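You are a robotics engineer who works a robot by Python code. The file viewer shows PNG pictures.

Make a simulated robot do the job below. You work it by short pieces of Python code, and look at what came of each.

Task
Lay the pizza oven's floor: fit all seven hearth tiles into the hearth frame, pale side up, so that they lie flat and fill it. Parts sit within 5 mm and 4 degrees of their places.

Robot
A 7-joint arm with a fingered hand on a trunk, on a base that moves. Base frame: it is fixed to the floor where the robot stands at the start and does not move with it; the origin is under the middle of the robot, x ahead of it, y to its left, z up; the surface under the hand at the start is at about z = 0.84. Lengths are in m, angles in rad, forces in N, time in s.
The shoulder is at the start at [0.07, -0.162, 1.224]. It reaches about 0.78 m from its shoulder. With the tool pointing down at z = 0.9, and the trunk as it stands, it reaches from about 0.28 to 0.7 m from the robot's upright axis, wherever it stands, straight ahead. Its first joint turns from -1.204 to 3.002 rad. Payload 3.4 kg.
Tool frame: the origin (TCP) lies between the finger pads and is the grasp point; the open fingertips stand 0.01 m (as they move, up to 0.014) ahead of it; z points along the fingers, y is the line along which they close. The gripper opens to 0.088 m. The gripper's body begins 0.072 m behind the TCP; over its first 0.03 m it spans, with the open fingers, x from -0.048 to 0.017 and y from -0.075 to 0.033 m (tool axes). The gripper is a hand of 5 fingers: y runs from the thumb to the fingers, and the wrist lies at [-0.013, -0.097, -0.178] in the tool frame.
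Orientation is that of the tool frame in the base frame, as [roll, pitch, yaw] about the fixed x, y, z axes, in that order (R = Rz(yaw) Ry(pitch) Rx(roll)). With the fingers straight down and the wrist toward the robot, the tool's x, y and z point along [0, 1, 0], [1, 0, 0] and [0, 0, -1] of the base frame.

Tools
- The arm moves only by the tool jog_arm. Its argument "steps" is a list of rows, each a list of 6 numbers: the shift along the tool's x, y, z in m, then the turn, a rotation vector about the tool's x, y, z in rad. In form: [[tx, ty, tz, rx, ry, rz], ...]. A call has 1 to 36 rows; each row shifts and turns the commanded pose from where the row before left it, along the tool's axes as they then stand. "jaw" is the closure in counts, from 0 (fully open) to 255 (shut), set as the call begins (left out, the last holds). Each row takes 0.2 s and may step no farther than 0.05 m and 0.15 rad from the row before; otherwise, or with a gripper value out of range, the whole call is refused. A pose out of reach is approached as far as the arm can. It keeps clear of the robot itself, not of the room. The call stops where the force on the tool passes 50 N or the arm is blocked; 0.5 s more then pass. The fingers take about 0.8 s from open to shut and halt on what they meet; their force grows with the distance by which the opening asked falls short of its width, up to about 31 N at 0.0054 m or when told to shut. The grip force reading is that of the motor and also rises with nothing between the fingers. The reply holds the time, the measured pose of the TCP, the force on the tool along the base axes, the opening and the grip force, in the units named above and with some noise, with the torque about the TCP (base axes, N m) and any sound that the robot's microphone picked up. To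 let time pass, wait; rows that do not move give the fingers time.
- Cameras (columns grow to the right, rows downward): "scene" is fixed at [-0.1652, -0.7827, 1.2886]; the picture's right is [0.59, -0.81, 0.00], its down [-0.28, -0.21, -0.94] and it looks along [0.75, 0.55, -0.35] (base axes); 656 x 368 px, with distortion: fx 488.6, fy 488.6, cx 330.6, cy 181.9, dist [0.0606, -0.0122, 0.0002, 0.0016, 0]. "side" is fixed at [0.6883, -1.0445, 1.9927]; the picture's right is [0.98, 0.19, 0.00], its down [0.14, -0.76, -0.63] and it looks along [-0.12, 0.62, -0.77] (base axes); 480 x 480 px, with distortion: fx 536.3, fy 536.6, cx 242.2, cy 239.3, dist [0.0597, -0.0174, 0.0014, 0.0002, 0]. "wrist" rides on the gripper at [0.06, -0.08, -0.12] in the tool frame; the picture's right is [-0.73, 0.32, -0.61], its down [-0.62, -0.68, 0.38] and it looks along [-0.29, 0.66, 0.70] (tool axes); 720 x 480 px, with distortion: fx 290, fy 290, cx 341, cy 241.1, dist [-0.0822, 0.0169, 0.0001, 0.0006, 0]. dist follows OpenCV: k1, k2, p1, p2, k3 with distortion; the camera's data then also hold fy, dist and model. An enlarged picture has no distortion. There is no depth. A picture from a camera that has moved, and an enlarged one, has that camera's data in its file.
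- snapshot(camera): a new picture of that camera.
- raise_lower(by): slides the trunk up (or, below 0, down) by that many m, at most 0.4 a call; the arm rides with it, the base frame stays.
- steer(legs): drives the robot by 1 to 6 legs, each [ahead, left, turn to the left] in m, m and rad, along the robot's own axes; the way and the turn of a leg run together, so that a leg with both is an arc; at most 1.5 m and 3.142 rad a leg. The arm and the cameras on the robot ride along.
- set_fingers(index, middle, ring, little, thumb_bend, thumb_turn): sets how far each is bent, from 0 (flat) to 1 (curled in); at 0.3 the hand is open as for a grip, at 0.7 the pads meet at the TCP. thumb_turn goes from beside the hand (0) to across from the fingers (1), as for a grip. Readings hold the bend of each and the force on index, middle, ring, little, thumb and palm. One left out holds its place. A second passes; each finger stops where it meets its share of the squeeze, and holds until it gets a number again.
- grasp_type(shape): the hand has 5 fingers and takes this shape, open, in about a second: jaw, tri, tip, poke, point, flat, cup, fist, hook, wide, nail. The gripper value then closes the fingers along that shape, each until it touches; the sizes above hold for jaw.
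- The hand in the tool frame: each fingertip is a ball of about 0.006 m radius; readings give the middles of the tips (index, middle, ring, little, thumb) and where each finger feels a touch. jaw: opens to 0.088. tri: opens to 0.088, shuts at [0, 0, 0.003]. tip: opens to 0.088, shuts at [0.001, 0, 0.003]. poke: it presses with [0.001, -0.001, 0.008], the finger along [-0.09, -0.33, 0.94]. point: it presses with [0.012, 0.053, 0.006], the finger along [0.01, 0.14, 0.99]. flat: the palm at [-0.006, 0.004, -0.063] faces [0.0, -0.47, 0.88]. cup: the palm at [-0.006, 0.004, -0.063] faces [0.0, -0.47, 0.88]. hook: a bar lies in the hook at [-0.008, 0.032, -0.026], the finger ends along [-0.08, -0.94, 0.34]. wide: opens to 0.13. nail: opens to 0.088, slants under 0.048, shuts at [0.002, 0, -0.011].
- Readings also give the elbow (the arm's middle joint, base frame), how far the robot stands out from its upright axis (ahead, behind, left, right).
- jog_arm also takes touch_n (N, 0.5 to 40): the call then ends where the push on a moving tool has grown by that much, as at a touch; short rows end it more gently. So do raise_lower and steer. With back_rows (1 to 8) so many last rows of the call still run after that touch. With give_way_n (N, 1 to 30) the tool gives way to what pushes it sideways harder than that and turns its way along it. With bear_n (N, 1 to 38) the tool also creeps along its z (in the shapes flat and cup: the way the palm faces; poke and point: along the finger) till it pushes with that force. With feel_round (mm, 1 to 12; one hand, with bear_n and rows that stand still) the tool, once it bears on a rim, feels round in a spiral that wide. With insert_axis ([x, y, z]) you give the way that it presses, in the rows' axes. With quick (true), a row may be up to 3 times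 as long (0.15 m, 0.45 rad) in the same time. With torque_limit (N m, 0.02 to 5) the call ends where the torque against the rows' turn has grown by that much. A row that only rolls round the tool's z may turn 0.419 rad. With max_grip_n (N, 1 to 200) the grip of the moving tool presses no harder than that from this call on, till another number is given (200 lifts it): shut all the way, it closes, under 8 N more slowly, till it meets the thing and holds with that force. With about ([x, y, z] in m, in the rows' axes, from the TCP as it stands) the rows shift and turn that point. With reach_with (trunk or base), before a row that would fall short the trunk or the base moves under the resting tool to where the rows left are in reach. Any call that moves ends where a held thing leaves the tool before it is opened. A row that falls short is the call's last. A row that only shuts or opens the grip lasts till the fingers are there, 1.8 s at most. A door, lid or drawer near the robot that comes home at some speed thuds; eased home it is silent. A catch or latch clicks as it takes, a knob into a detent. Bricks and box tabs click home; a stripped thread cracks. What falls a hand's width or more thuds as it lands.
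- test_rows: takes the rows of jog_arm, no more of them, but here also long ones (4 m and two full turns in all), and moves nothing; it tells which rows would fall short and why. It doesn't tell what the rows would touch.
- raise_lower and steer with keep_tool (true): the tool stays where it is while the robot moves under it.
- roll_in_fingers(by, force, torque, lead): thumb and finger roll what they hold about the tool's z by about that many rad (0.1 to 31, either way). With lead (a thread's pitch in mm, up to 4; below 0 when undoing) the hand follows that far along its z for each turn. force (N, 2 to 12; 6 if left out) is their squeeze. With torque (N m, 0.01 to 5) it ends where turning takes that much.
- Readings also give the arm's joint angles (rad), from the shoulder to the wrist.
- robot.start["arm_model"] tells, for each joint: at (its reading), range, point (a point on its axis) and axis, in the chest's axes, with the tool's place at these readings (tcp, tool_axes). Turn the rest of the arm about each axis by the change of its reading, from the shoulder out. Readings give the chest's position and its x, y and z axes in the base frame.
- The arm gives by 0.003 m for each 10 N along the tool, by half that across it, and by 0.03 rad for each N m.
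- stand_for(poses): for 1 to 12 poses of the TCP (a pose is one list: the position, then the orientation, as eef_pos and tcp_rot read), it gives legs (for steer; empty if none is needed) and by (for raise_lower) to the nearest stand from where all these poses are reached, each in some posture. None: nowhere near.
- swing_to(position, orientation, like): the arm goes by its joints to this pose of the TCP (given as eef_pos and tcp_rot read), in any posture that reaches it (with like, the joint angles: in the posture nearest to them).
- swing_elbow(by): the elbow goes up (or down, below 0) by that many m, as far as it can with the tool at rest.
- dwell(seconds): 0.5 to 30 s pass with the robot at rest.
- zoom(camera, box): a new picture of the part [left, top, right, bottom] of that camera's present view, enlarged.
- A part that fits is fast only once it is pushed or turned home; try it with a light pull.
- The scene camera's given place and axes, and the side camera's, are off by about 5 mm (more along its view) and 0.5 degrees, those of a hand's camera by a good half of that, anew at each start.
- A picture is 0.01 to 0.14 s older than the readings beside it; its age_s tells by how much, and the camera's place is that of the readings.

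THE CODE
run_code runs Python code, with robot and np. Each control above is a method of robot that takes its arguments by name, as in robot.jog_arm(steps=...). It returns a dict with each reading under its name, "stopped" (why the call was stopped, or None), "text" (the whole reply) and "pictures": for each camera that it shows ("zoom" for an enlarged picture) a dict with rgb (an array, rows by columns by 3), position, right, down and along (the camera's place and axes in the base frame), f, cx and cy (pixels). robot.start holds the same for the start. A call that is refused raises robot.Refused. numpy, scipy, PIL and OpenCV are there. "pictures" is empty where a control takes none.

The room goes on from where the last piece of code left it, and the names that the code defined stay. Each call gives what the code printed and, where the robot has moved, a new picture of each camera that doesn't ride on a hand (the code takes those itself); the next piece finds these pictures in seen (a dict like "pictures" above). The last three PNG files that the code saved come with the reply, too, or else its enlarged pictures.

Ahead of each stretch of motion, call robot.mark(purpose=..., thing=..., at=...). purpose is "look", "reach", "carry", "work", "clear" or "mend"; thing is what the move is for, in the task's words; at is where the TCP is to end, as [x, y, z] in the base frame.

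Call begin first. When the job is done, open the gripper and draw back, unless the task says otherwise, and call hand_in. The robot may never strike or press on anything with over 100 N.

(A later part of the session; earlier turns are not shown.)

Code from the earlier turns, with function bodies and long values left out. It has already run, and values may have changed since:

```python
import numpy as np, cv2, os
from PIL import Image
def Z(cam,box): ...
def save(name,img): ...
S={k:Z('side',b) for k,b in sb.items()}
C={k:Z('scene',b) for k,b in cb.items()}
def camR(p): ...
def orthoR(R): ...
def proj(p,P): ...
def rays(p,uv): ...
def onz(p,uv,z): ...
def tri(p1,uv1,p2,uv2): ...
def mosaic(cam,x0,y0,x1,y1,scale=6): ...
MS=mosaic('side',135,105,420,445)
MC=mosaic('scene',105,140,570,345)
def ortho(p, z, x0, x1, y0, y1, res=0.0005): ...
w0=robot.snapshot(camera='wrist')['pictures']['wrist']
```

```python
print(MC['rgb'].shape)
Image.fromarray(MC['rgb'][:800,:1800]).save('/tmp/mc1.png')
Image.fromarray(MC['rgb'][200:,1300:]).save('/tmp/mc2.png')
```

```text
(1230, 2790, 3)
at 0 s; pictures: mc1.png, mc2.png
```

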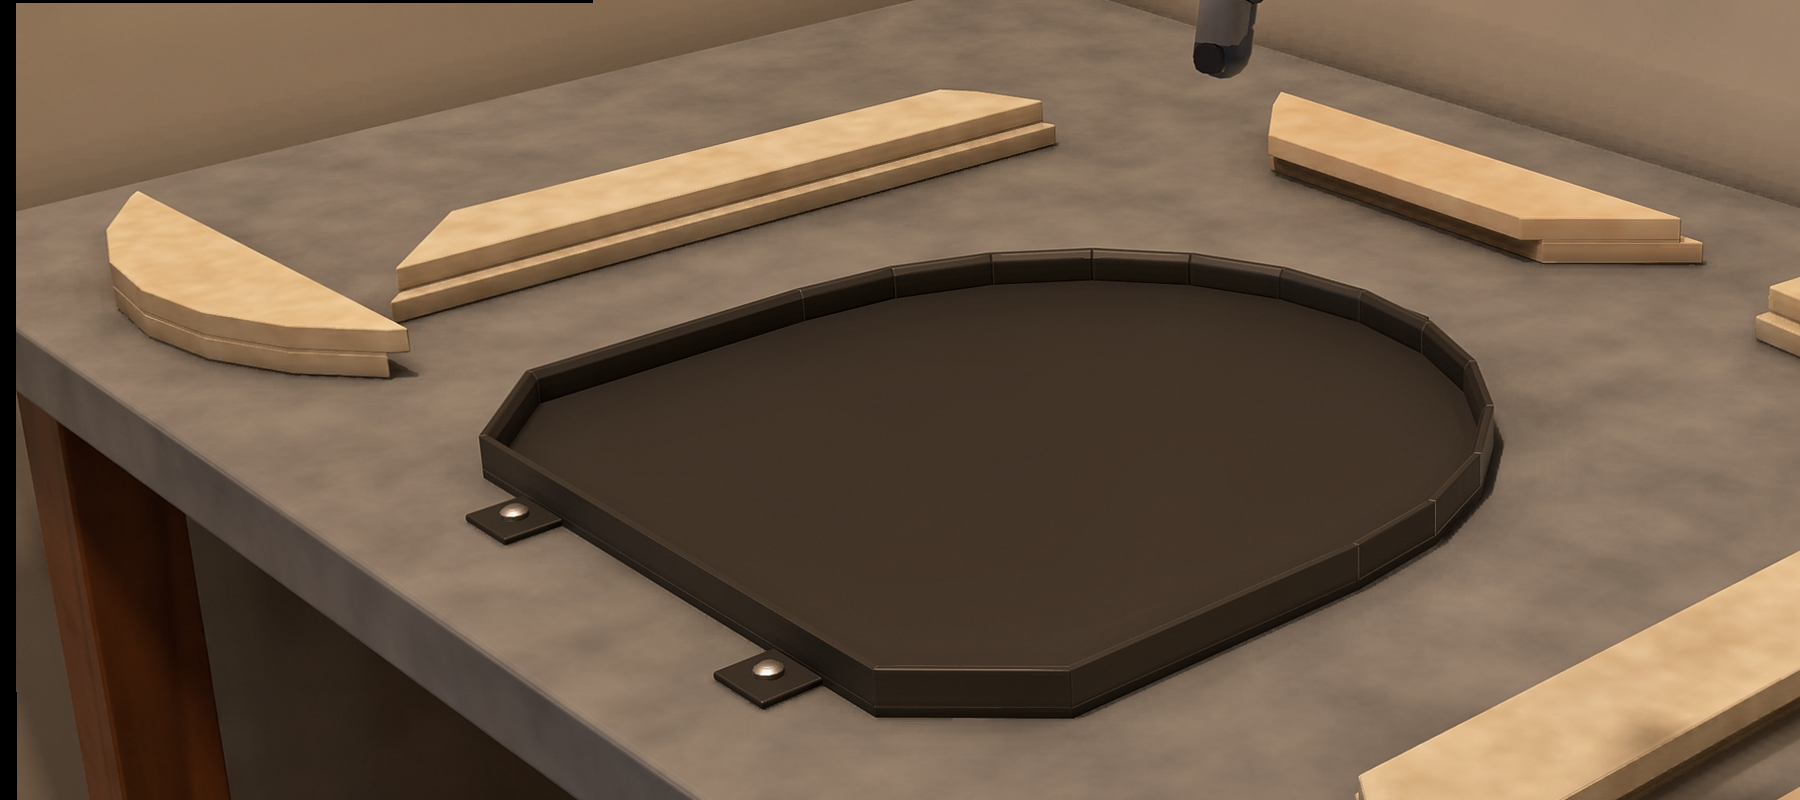

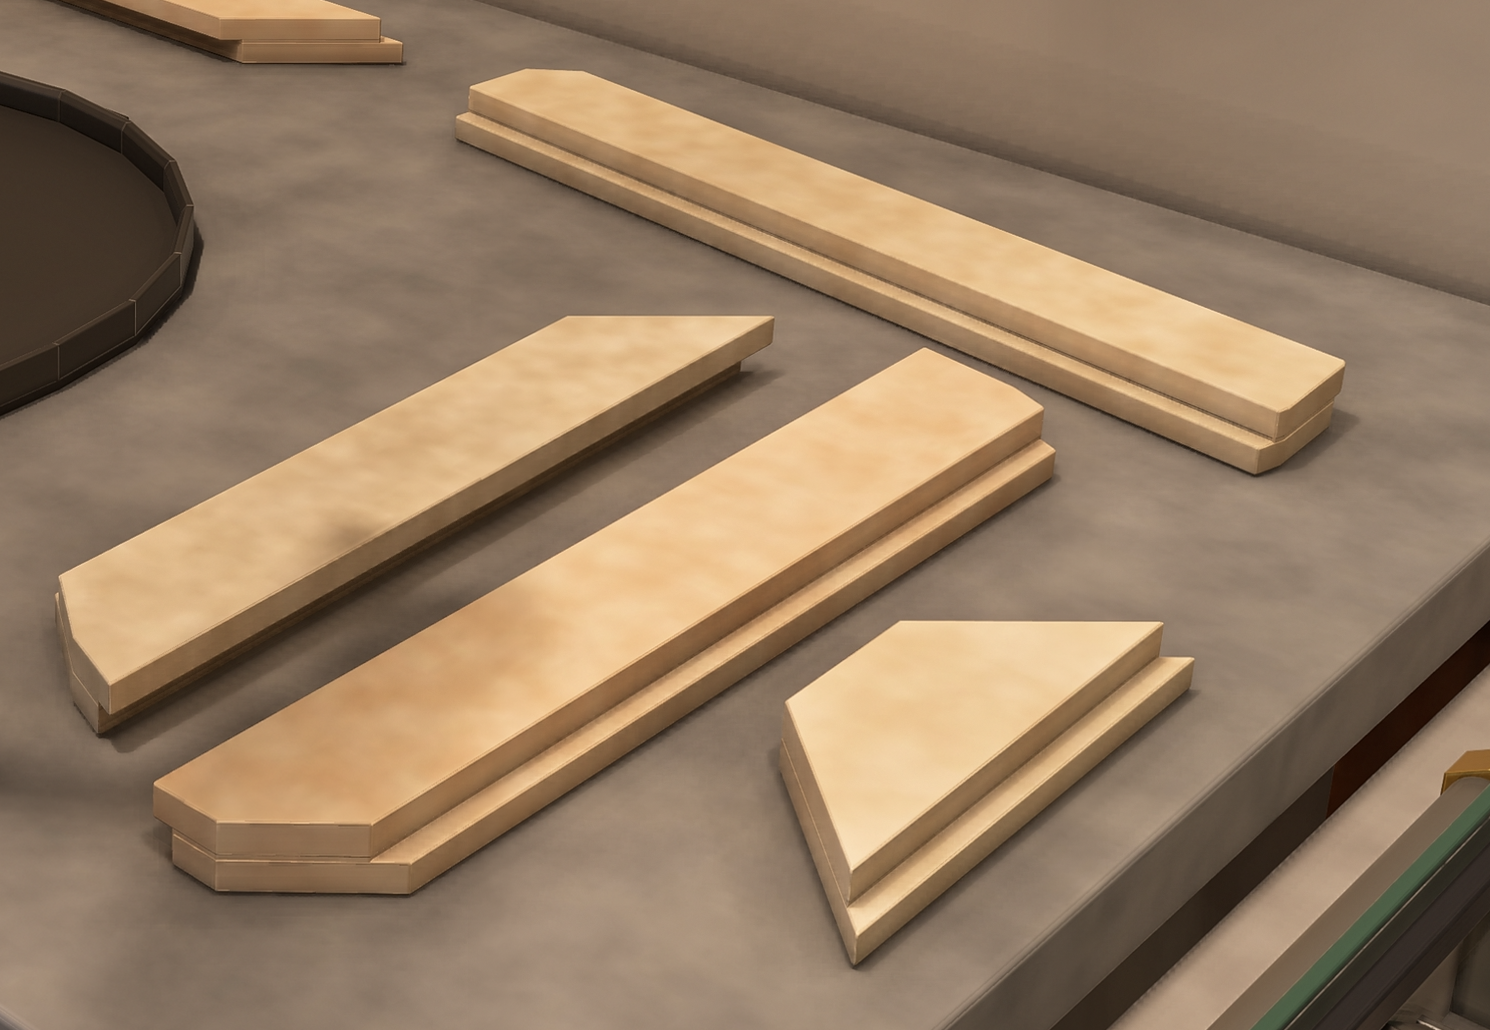

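View /tmp/mc1.png

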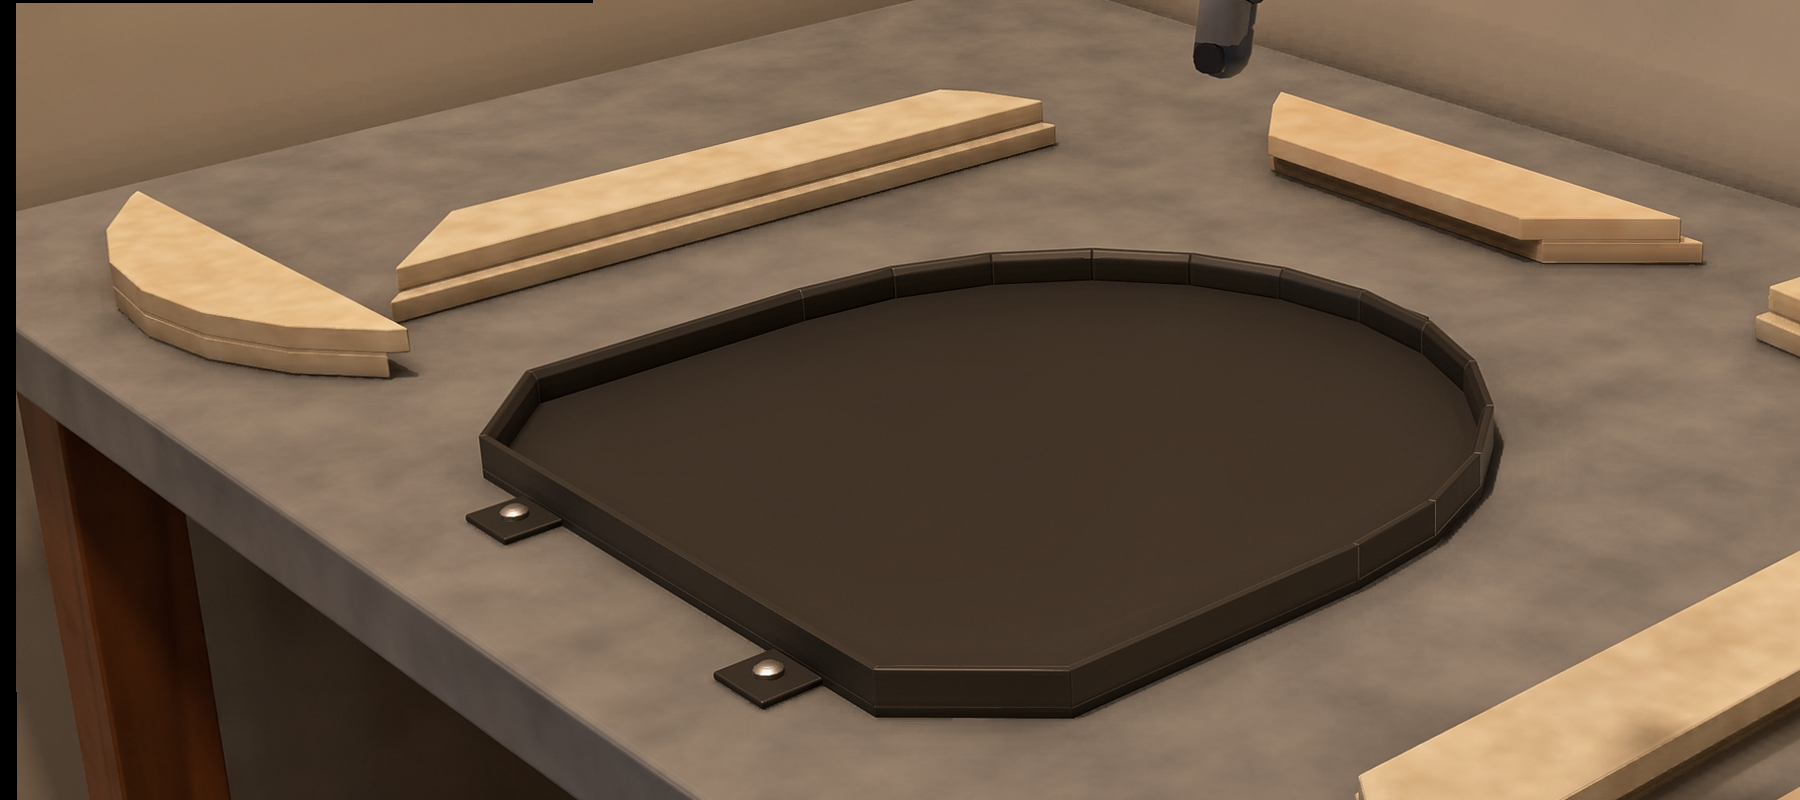

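View /tmp/mc2.png

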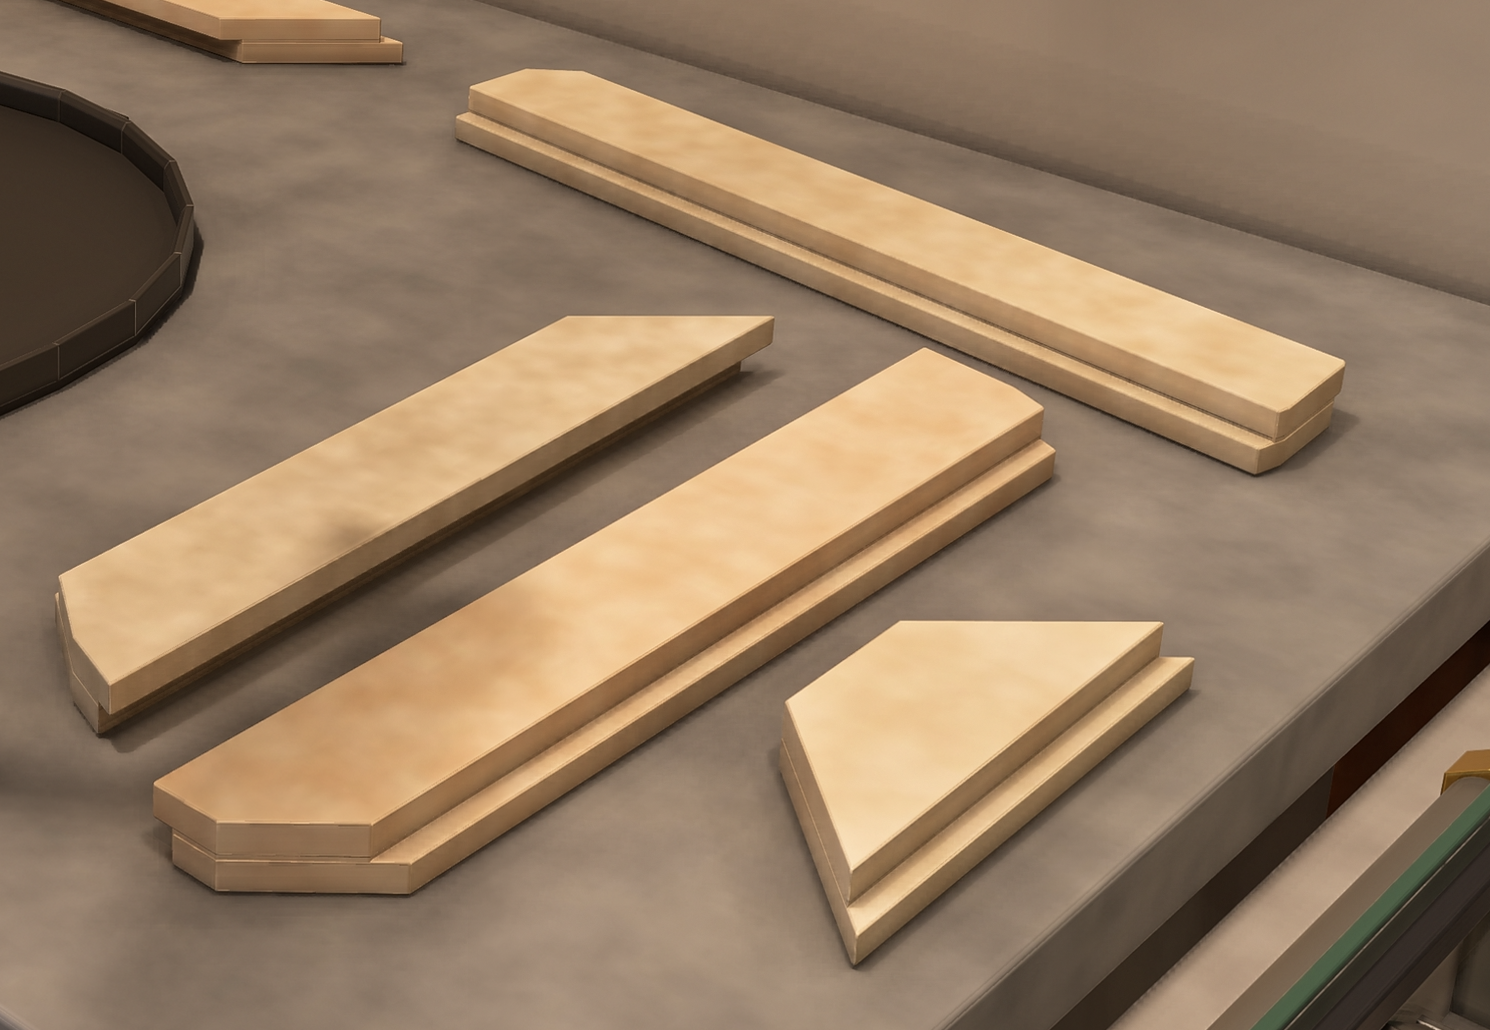

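```python
from scipy.spatial.transform import Rotation as Rot
from scipy.optimize import least_squares
o=np.array([1300,200])
side_pts={'A':[(806,87),(731,118),(681,156),(648,201),(633,252),(637,305),(663,356),(673,366)],
'B':[(767,299),(887,263),(1367,389),(1381,412),(1393,466)],
'C':[(1553,613),(1515,621),(1432,652),(1354,908),(1442,1022)],
'D':[(1318,1138),(1393,1168),(1418,1212),(1113,1934),(992,1897),(981,1888)],
'E':[(326,1165),(257,1201),(212,1241),(956,1483),(874,1340)],
'F':[(116,1301),(91,1346),(119,1424),(890,1708),(918,1682),(957,1603)],
'G':[(355,1614),(174,1691),(571,1834),(493,1663)]}
sc_pts={'A':[(137,191),(107,230),(110,263),(144,292),(207,314),(292,326),(389,330),(407,329)],
'B':[(398,268),(452,211),(940,90),(978,91),(1041,100)],
'C':[(1281,92),(1273,104),(1269,135),(1520,219),(1680,217)],
'D':np.array([(470,87),(526,69),(583,71),(1344,361),(1292,407),(1279,411)])+o,
'E':np.array([(59,577),(74,636),(109,685),(774,317),(568,316)])+o,
'F':np.array([(153,785),(217,823),(370,824),(1043,407),(1013,387),(924,348)])+o,
'G':np.array([(785,702),(851,870),(1163,622),(900,621)])+o}
np.set_printoptions(precision=4,suppress=True,linewidth=150)
for k in side_pts:
    for a,b in zip(side_pts[k],sc_pts[k]):
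        P,e=tri(MS,a,MC,b); print(k,P,e)
wz=[Z('wrist',b) for b in ([0,0,240,160],[0,150,240,310],[170,0,410,160],[180,190,420,350],[180,300,420,460])]
save('wz.png',np.vstack([np.hstack([wz[1]['rgb'],wz[2]['rgb']]),np.hstack([wz[3]['rgb'],wz[4]['rgb']])]))
for w in wz: print({k:(v if k!='rgb' else v.shape) for k,v in w.items()})
```

```text
A [0.5099 0.3983 0.8521] [-0.0046  0.0055  0.0078]
A [0.4733 0.3636 0.852 ] [-0.0047  0.0057  0.008 ]
A [0.4517 0.3268 0.8515] [-0.0046  0.0057  0.0079]
A [0.4411 0.2858 0.8516] [-0.0048  0.0062  0.0084]
A [0.4412 0.2421 0.8524] [-0.0049  0.0067  0.0087]
A [0.4514 0.1996 0.8541] [-0.0048  0.0068  0.0085]
A [0.4715 0.1645 0.8539] [-0.0043  0.0066  0.0078]
A [0.4773 0.1601 0.8529] [-0.0037  0.0057  0.0067]
B [0.5168 0.2189 0.8534] [-0.0039  0.0058  0.0071]
B [0.5747 0.2587 0.8533] [-0.004   0.0059  0.0072]
B [0.8288 0.2078 0.8539] [-0.0035  0.0065  0.0068]
B [0.8365 0.1898 0.8552] [-0.0038  0.0073  0.0075]
B [0.8439 0.1537 0.8547] [-0.003  0.006  0.006]
C [0.9232 0.0669 0.8548] [-0.0027  0.0064  0.0057]
C [0.9054 0.058  0.8549] [-0.0027  0.0064  0.0058]
C [0.867  0.0306 0.8547] [-0.0026  0.0065  0.0057]
C [ 0.8375 -0.1307  0.8555] [-0.0018  0.0058  0.0044]
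C [ 0.8776 -0.1871  0.8567] [-0.0016  0.0057  0.0041]
D [ 0.8283 -0.2578  0.8565] [-0.0016  0.0067  0.0045]
D [ 0.8598 -0.2668  0.8565] [-0.0014  0.0065  0.0042]
D [ 0.8708 -0.2871  0.8569] [-0.0014  0.0068  0.0043]
D [ 0.7747 -0.6098  0.8583] [-0.      0.006   0.0023]
D [ 0.7311 -0.6049  0.8585] [-0.      0.0063  0.0025]
D [ 0.7268 -0.6021  0.858 ] [-0.0001  0.0063  0.0025]
E [ 0.4219 -0.3484  0.8559] [-0.0017  0.0072  0.0049]
E [ 0.3982 -0.371   0.8565] [-0.0015  0.007   0.0045]
E [ 0.3848 -0.3925  0.8559] [-0.0014  0.0066  0.0042]
E [ 0.6984 -0.4453  0.8572] [-0.0008  0.0068  0.0036]
E [ 0.6584 -0.3886  0.8571] [-0.0011  0.0069  0.004 ]
F [ 0.3542 -0.4275  0.856 ] [-0.0013  0.0072  0.0043]
F [ 0.3503 -0.4494  0.8561] [-0.0011  0.0074  0.0042]
F [ 0.3713 -0.481   0.8568] [-0.0009  0.0069  0.0037]
F [ 0.6857 -0.5412  0.858 ] [-0.0003  0.0063  0.0028]
F [ 0.6946 -0.5288  0.8574] [-0.0004  0.006   0.0027]
F [ 0.705  -0.4951  0.8575] [-0.0006  0.0066  0.0032]
G [ 0.4819 -0.542   0.8573] [-0.0004  0.0071  0.0033]
G [ 0.423  -0.5842  0.8574] [-0.0002  0.0069  0.0029]
G [ 0.579  -0.6105  0.8582] [-0.      0.0071  0.0027]
G [ 0.5374 -0.5517  0.8578] [-0.0004  0.0072  0.0032]
{'position': array([ 0.3237, -0.3106,  1.2178]), 'right': array([ 0.3218, -0.728 ,  0.6053]), 'down': array([-0.6825, -0.6215, -0.3846]), 'along': array([ 0.6562, -0.2894, -0.6969]), 'f': 752.2, 'cx': 985.8, 'cy': 696.0, 'age_s': 0.117, 'rgb': (482, 720, 3)}
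{'position': array([ 0.3237, -0.3106,  1.2178]), 'right': array([ 0.3218, -0.728 ,  0.6053]), 'down': array([-0.6825, -0.6215, -0.3846]), 'along': array([ 0.6562, -0.2894, -0.6969]), 'f': 759.1, 'cx': 987.2, 'cy': 273.4, 'age_s': 0.117, 'rgb': (482, 720, 3)}
{'position': array([ 0.3237, -0.3106,  1.2178]), 'right': array([ 0.3218, -0.728 ,  0.6053]), 'down': array([-0.6825, -0.6215, -0.3846]), 'along': array([ 0.6562, -0.2894, -0.6969]), 'f': 780.8, 'cx': 510.9, 'cy': 702.3, 'age_s': 0.117, 'rgb': (482, 720, 3)}
{'position': array([ 0.3237, -0.3106,  1.2178]), 'right': array([ 0.3218, -0.728 ,  0.6053]), 'down': array([-0.6825, -0.6215, -0.3846]), 'along': array([ 0.6562, -0.2894, -0.6969]), 'f': 843.7, 'cx': 486.3, 'cy': 153.1, 'age_s': 0.117, 'rgb': (482, 720, 3)}
{'position': array([ 0.3237, -0.3106,  1.2178]), 'right': array([ 0.3218, -0.728 ,  0.6053]), 'down': array([-0.6825, -0.6215, -0.3846]), 'along': array([ 0.6562, -0.2894, -0.6969]), 'f': 797.9, 'cx': 483.2, 'cy': -162.9, 'age_s': 0.117, 'rgb': (482, 720, 3)}
at 0 s; pictures: wz.png
```

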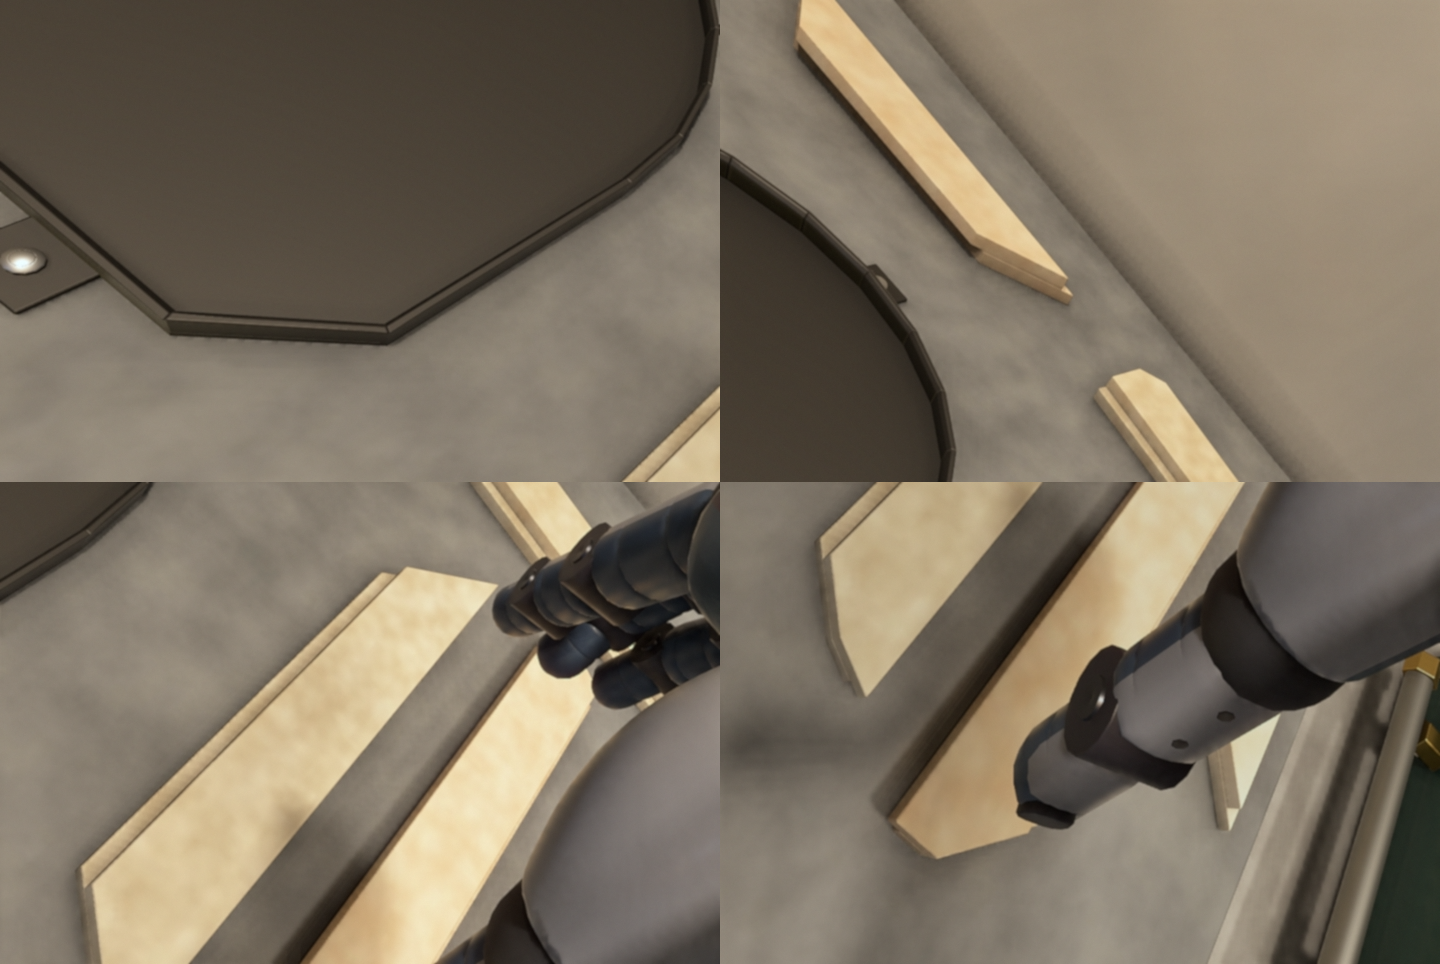

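```python
wobs=[(2,'C',3,(260,234)),(2,'C',4,(348,279)),(2,'C',2,(78,26)),(2,'D',0,(392,376)),(2,'D',1,(421,369)),(2,'D',2,(446,383)),
(3,'E',4,(406,85)),(3,'E',0,(92,402)),(4,'E',0,(111,73)),(4,'E',1,(120,156)),(4,'E',2,(146,214)),(4,'F',0,(174,337)),(4,'F',1,(218,376)),(4,'G',1,(519,325))]
def corr(p,d):
    # d: position shift (in camera axes) and rotation (camera axes)
    R=orthoR(camR(p)); q=dict(p)
    q['position']=np.array(p['position'])+R.T@d[:3]
    R2=Rot.from_rotvec(d[3:6]).as_matrix()@R
    q['right'],q['down'],q['along']=R2
    return q
keys=[(k,i) for k in side_pts for i in range(len(side_pts[k]))]
idx={k:i for i,k in enumerate(keys)}
US=np.array([side_pts[k][i] for k,i in keys],float); UC=np.array([sc_pts[k][i] for k,i in keys],float)
P0=onz(MS,US,0.86)[:,:2]
def res(x):
    ds,dc,dw=x[:6],x[6:12],x[12:18]; z=x[18]; P=np.c_[x[19:].reshape(-1,2),np.full(len(keys),z)]
    r=[(proj(corr(MS,ds),P)-US).ravel()/1.2,(proj(corr(MC,dc),P)-UC).ravel()/1.2]
    for j,k,i,uv in wobs: r.append((proj(corr(wz[j],dw),P[idx[(k,i)]])[0]-uv)/1.2)
    sg=np.array([.004,.004,.007,.006,.006,.006])
    r+= [ds/sg,dc/sg,dw/(sg*0.55)]
    return np.concatenate(r)
x0=np.r_[np.zeros(18),0.86,P0.ravel()]
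sol=least_squares(res,x0,loss='soft_l1',x_scale=0.001)
x=sol.x; print(x[:6],x[6:12],x[12:18],x[18]); r=res(x); print(np.sqrt(np.mean(r**2)),np.abs(r).max())
print(r[4*len(keys):-18].reshape(-1,2).T*1.2)
cov=np.linalg.inv(sol.jac.T@sol.jac); print(np.sqrt(np.diag(cov))[:23])
DS,DC,DW=x[:6],x[6:12],x[12:18]; ZT=x[18]
PT={k:np.array([x[19:].reshape(-1,2)[idx[(k,i)]] for i in range(len(side_pts[k]))]) for k in side_pts}
for k in PT:
    p=PT[k]; d=np.roll(p,-1,0)-p
    print(k); print(np.c_[p,np.linalg.norm(d,axis=1)*1000,np.degrees(np.arctan2(d[:,1],d[:,0]))])
```

```text
[-0.0002  0.0009 -0.0011  0.0043  0.0008 -0.0022] [ 0.0007 -0.0041  0.0001 -0.0007 -0.0017 -0.0061] [-0.0008  0.0004  0.0006  0.0018  0.001   0.0037] 0.8603745761859373
0.5402395767756663 2.2301488888102012
[[-2.6762 -0.0126  1.5131  0.6704 -1.1649 -0.6326  0.3608 -0.0098 -0.7048  0.4998  0.0256  1.1615 -1.1362  0.3155]
 [ 0.7669 -0.2815 -0.0039  0.4453 -0.369  -0.6721 -0.0759  0.3442 -0.186  -0.9613  0.4728  0.8987 -0.7778  0.2479]]
[0.0032 0.0031 0.006  0.002  0.0025 0.0024 0.0026 0.003  0.0041 0.0008 0.0028 0.0011 0.0022 0.002  0.0028 0.0025 0.0029 0.0025 0.0037 0.004  0.0058
 0.0038 0.0056]
A
[[   0.5094    0.3818   50.0504 -136.5829]
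 [   0.4731    0.3474   42.5953 -120.4863]
 [   0.4515    0.3107   41.763  -104.5286]
 [   0.441     0.2702   42.6619  -89.7258]
 [   0.4412    0.2276   41.5876  -75.0943]
 [   0.4519    0.1874   39.9998  -60.4898]
 [   0.4716    0.1526    7.2959  -43.2172]
 [   0.4769    0.1476  236.437    82.0943]]
B
[[  0.5163   0.206   69.5693  34.2223]
 [  0.5739   0.2451 257.31   -11.3488]
 [  0.8261   0.1945  18.5629 -63.8896]
 [  0.8343   0.1778  36.794  -78.9348]
 [  0.8414   0.1417 331.3308 168.8123]]
C
[[   0.9202    0.0555   19.6556 -154.0433]
 [   0.9025    0.0469   46.8503 -144.8597]
 [   0.8642    0.0199  162.17   -100.1924]
 [   0.8355   -0.1397   68.3804  -54.0538]
 [   0.8757   -0.195   254.467    79.9194]]
D
[[   0.8265   -0.265    32.6886  -16.5607]
 [   0.8579   -0.2743   22.8811  -61.1898]
 [   0.8689   -0.2943  334.0401 -106.5554]
 [   0.7737   -0.6145   43.7194  173.3071]
 [   0.7303   -0.6094    5.129   149.3226]
 [   0.7259   -0.6068  356.3572   73.5931]]
E
[[   0.4217   -0.3543   32.3824 -137.0524]
 [   0.398    -0.3764   25.1659 -121.8897]
 [   0.3847   -0.3977  317.1843   -9.6304]
 [   0.6974   -0.4508   69.1805  125.25  ]
 [   0.6575   -0.3943  239.1575  170.3724]]
F
[[   0.3543   -0.4324   22.5276 -100.8303]
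 [   0.35     -0.4545   37.5174  -55.3305]
 [   0.3714   -0.4854  319.3728  -10.9409]
 [   0.6849   -0.546    15.0212   54.951 ]
 [   0.6936   -0.5337   35.0587   72.704 ]
 [   0.704    -0.5002  356.2424  169.0241]]
G
[[   0.4815   -0.5464   71.9756 -144.591 ]
 [   0.4229   -0.5881  158.0184   -9.7263]
 [   0.5786   -0.6148   71.884   125.2887]
 [   0.5371   -0.5561   56.4016  170.0723]]
at 0 s; pictures: none, as the robot has not moved
```

```python
def gam(img,g=0.6,gain=1.3): return (np.clip((img/255.)**g*gain,0,1)*255).astype(np.uint8)
def crop(p,x0,y0,x1,y1,s=2,g=None):
    im=cv2.resize(p['rgb'][y0:y1,x0:x1],None,fx=s,fy=s,interpolation=cv2.INTER_CUBIC)
    return gam(im,*g) if g else im
save('f1.png',crop(MS,330,440,1210,1100,2,(0.7,1.7)))
save('f2.png',crop(MC,450,230,1000,730,3,(0.7,2.0)))
save('f3.png',crop(MC,980,230,1530,730,3,(0.7,2.0)))
```

```text
at 0 s; pictures: f1.png, f2.png, f3.png
```

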